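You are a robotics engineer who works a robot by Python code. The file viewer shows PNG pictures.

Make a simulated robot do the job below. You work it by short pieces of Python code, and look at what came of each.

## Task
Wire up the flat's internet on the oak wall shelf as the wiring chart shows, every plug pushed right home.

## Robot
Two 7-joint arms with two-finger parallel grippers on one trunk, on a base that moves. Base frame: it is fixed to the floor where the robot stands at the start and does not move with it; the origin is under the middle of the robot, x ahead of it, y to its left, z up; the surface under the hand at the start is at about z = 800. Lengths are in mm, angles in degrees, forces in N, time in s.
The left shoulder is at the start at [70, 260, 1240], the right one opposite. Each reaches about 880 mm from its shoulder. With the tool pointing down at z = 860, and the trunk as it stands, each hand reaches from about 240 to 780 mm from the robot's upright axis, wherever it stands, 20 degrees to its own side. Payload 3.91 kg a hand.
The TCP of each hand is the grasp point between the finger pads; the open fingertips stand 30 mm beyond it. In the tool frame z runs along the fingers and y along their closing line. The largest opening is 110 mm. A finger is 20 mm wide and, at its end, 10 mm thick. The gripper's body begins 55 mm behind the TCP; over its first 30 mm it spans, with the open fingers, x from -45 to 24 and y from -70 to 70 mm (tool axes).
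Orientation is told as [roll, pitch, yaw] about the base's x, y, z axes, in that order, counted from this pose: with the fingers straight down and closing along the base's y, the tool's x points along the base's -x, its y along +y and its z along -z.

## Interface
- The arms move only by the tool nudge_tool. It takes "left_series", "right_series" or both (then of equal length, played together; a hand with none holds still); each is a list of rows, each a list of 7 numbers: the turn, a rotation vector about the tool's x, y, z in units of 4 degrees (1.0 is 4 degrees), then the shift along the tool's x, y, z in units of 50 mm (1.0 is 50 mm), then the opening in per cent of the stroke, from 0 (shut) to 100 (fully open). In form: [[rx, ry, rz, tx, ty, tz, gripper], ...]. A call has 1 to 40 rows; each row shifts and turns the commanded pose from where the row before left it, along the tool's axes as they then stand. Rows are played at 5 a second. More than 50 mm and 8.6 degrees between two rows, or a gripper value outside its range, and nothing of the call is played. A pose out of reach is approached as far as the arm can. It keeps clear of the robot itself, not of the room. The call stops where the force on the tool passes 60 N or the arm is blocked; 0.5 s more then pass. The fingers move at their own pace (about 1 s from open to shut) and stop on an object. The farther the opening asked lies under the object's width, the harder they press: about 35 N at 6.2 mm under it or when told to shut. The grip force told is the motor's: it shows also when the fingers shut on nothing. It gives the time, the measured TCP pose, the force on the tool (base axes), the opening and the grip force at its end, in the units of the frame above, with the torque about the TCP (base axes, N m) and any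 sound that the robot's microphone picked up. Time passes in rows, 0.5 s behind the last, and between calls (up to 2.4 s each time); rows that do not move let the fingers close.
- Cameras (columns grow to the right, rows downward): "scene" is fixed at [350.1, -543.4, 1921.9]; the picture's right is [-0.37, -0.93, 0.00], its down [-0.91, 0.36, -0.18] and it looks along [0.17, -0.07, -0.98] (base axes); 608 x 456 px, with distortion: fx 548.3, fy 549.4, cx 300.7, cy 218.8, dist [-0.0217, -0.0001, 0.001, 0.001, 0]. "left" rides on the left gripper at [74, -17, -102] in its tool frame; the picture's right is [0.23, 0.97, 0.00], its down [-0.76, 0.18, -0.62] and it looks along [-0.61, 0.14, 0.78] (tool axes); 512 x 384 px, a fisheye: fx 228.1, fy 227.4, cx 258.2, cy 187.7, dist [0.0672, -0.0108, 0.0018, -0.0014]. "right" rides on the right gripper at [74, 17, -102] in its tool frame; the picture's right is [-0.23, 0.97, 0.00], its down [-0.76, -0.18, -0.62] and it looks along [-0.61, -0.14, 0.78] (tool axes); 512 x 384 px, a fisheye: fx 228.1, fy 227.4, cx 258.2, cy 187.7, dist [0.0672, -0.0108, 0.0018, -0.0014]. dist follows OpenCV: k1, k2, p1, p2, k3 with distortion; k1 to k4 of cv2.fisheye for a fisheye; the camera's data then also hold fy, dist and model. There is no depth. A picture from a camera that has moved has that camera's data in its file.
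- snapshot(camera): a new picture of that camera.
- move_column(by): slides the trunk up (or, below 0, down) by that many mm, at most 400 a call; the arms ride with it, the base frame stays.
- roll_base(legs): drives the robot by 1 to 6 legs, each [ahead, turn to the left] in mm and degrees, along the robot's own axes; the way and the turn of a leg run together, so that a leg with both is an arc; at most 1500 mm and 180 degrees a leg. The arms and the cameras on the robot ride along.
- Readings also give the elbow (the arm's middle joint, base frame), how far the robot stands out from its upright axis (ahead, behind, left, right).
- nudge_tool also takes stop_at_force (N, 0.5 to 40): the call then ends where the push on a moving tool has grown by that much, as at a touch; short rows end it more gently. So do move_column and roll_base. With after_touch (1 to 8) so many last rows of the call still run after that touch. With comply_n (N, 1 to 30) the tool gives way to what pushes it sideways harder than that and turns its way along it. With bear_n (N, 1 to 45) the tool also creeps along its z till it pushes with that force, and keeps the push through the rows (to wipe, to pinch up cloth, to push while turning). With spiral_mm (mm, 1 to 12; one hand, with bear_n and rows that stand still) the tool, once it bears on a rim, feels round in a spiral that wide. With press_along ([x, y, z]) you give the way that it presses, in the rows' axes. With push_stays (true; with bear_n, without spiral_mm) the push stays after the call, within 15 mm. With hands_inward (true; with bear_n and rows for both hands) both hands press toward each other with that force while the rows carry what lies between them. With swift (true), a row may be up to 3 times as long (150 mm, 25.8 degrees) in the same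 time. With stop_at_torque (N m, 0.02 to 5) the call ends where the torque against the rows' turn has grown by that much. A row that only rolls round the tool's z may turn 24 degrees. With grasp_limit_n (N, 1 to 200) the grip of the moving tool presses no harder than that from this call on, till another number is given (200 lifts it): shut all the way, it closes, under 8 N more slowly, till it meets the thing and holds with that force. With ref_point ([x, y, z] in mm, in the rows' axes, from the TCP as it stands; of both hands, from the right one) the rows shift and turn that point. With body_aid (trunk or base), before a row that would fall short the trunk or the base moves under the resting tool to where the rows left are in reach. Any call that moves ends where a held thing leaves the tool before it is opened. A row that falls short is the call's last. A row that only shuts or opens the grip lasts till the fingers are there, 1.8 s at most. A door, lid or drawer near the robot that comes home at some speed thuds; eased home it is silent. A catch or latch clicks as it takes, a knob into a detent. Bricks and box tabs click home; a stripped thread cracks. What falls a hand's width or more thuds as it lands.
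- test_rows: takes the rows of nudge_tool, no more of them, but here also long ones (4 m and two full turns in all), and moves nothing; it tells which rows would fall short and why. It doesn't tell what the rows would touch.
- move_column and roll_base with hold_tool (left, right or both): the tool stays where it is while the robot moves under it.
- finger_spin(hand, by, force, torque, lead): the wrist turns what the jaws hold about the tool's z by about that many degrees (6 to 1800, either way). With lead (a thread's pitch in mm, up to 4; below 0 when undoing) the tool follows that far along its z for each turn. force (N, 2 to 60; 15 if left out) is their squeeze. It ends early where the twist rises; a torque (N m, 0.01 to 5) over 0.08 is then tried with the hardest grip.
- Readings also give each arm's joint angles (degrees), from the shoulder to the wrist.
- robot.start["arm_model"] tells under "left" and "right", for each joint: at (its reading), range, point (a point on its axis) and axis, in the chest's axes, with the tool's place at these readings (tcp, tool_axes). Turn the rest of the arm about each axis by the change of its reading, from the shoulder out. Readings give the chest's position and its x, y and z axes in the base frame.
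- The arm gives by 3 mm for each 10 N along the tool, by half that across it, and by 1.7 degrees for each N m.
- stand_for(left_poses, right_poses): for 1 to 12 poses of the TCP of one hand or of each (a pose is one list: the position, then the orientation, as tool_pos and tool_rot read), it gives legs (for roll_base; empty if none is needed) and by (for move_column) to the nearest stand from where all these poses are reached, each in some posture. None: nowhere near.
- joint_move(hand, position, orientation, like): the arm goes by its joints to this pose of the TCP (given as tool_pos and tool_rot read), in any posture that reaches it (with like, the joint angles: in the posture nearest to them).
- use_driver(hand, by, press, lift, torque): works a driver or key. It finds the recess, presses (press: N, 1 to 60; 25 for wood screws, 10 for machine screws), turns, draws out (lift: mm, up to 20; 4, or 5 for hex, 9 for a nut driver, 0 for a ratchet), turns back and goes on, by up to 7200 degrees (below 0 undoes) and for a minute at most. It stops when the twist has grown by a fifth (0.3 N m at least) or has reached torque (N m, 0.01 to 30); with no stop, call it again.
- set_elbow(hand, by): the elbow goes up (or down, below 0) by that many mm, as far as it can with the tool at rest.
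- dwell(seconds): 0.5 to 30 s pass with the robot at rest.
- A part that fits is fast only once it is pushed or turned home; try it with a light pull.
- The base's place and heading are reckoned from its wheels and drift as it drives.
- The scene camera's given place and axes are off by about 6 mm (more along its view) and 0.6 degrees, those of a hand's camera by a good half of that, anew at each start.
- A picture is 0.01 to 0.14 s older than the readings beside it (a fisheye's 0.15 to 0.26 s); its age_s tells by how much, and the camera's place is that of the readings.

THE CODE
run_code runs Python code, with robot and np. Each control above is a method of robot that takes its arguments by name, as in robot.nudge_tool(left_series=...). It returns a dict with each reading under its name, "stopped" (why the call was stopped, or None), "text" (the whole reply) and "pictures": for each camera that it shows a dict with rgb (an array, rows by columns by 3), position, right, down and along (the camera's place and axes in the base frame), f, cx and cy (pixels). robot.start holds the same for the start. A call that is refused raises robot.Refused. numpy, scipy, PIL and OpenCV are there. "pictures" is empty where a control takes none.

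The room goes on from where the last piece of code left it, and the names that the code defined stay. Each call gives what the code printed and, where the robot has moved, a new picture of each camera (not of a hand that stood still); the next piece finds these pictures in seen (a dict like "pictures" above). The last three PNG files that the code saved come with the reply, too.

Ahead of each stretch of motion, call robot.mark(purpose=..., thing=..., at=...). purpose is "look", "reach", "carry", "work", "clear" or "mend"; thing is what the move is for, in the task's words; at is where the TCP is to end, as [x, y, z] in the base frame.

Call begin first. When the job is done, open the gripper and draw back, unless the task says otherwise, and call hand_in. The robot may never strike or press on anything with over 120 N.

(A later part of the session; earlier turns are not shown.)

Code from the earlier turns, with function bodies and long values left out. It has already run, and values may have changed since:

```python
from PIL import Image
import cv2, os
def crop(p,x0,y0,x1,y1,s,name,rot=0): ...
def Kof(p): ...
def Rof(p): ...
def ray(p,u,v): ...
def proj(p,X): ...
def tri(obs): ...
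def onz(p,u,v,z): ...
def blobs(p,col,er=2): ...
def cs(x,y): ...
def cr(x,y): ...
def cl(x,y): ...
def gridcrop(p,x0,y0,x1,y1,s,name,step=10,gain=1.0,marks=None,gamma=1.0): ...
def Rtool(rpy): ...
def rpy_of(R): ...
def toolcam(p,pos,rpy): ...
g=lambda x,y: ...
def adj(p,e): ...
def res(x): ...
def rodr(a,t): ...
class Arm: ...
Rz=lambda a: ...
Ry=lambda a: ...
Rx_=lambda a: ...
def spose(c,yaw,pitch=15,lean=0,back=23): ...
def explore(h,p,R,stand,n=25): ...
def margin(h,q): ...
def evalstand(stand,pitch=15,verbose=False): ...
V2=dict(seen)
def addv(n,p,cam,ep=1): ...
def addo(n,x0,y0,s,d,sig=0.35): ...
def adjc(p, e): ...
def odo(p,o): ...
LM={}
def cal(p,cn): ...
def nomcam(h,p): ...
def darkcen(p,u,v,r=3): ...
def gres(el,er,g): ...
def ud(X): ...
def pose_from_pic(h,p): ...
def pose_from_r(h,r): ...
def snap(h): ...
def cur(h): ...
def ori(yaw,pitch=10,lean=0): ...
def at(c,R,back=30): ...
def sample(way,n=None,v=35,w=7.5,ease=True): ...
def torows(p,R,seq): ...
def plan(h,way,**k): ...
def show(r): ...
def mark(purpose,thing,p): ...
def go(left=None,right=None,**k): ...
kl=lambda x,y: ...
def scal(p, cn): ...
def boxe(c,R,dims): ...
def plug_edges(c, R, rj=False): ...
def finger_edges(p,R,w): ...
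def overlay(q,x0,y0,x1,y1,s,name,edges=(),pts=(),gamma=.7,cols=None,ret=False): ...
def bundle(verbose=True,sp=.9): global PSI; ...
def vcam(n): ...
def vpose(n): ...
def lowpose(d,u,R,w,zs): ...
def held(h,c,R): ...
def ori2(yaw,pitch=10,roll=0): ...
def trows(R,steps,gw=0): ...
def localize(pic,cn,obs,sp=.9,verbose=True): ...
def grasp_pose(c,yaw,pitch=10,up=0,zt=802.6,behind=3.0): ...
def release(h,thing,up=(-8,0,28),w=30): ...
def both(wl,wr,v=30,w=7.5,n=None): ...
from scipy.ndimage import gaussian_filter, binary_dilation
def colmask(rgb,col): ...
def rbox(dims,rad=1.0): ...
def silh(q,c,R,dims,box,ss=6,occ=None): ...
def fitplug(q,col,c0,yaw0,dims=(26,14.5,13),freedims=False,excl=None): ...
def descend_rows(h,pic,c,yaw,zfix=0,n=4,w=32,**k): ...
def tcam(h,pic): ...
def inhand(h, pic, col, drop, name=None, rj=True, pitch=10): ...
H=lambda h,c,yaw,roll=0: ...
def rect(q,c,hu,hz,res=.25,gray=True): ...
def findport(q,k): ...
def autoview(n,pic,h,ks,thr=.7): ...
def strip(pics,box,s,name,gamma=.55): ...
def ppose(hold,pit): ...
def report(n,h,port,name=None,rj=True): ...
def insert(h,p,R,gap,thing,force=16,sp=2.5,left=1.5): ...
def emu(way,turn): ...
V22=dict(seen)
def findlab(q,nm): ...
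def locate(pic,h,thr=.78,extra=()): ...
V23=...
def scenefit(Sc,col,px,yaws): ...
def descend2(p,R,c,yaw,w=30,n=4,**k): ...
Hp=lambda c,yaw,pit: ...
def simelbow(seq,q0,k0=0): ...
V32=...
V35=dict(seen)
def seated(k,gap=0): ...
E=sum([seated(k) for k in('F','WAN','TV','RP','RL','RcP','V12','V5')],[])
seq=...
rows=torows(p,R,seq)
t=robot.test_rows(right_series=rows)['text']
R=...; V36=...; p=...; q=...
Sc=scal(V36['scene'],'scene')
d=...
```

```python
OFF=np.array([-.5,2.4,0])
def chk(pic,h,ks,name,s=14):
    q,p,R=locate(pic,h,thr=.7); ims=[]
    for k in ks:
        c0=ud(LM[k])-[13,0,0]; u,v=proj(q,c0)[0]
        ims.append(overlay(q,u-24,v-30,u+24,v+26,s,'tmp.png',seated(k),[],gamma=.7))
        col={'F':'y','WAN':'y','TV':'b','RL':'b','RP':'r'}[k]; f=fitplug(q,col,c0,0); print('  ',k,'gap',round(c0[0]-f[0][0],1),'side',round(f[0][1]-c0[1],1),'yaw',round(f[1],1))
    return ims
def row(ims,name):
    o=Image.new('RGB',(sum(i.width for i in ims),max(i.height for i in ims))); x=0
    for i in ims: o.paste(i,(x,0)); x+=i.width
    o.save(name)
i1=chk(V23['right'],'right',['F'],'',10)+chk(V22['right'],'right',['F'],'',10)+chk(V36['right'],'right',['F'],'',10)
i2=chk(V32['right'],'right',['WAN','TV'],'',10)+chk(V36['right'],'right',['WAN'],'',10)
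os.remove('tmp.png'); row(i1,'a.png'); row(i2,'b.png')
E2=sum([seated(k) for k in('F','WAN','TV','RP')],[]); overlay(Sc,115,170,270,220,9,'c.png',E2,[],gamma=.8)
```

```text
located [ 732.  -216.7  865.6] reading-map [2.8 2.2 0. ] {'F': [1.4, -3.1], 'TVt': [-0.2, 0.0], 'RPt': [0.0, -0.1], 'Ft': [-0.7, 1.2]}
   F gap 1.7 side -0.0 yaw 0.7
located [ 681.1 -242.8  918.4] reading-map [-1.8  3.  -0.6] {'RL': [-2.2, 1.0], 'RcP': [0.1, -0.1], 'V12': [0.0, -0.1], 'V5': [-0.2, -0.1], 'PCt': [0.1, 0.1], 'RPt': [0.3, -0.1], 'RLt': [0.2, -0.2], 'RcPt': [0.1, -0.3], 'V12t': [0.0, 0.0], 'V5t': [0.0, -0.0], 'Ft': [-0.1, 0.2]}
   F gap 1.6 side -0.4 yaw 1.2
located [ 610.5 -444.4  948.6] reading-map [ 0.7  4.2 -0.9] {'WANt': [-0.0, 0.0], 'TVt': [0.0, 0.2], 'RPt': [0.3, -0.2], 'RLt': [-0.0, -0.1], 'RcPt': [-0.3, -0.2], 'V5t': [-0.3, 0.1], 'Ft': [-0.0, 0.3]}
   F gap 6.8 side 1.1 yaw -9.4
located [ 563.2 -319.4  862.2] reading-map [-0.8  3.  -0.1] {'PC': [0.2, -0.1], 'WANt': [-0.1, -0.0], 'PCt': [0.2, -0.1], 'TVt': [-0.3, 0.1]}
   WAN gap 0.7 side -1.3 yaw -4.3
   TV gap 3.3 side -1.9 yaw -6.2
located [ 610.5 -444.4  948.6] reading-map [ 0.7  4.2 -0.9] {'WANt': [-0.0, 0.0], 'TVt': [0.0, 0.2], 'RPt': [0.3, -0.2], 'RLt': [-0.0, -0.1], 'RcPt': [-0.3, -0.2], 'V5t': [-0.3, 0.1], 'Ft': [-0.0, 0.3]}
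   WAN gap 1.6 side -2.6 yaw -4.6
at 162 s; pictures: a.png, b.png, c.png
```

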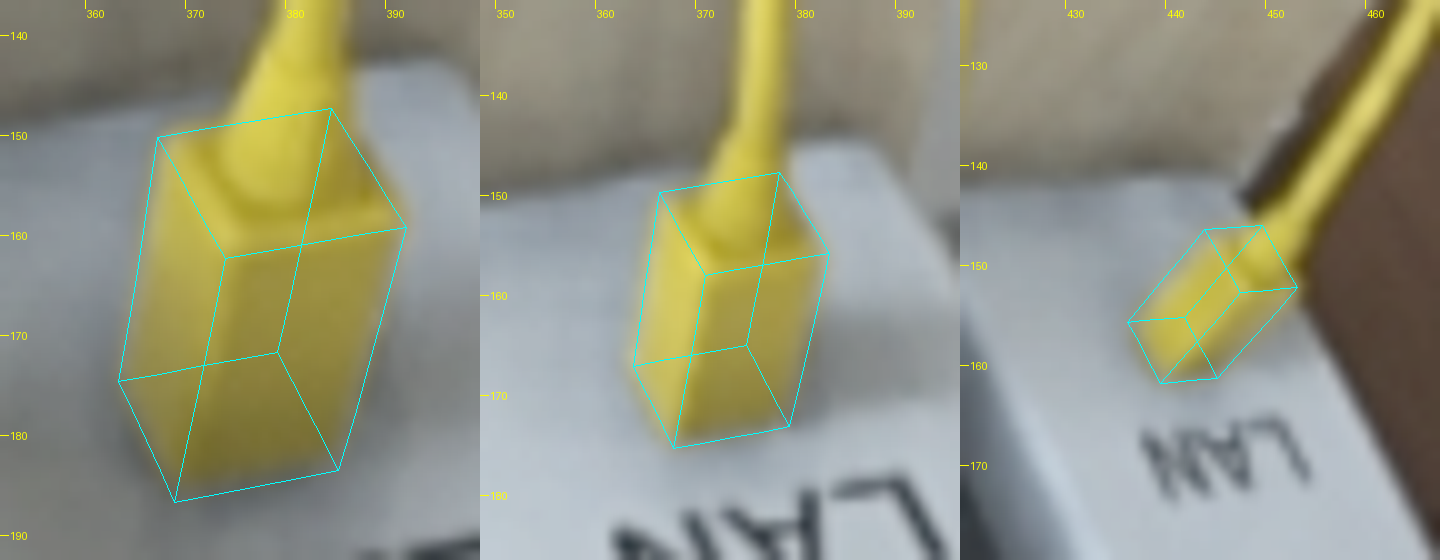

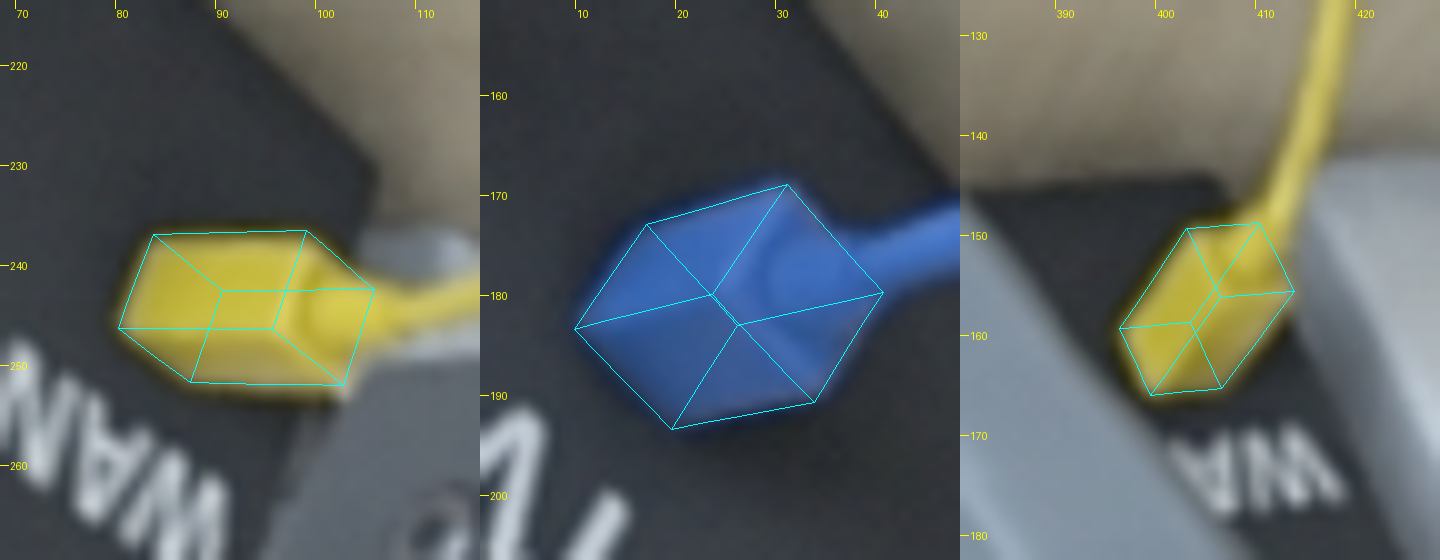

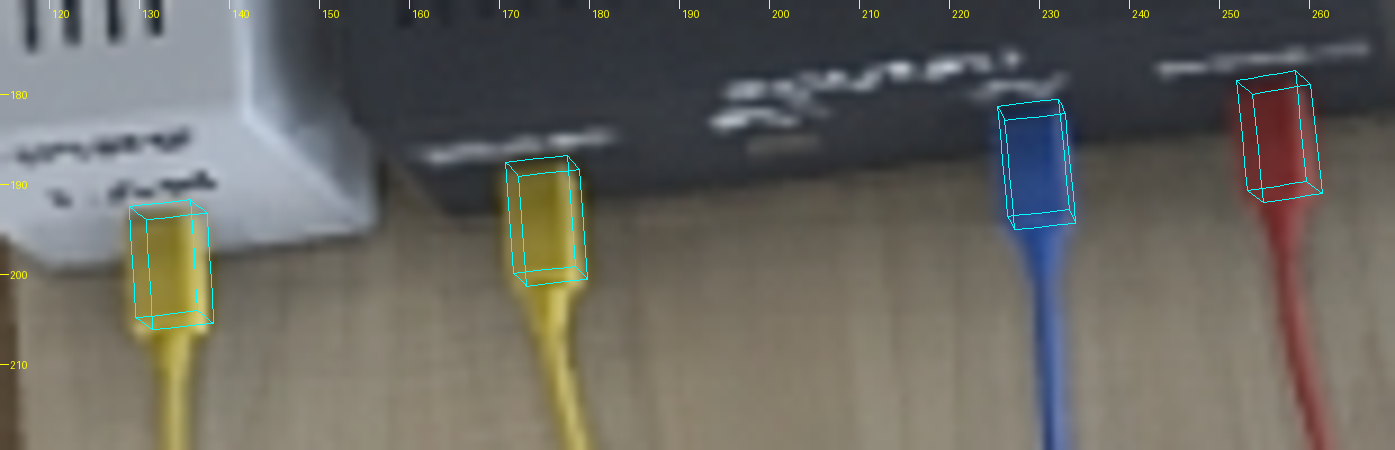

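Request:
hand_in()

```text
Handed in.
```

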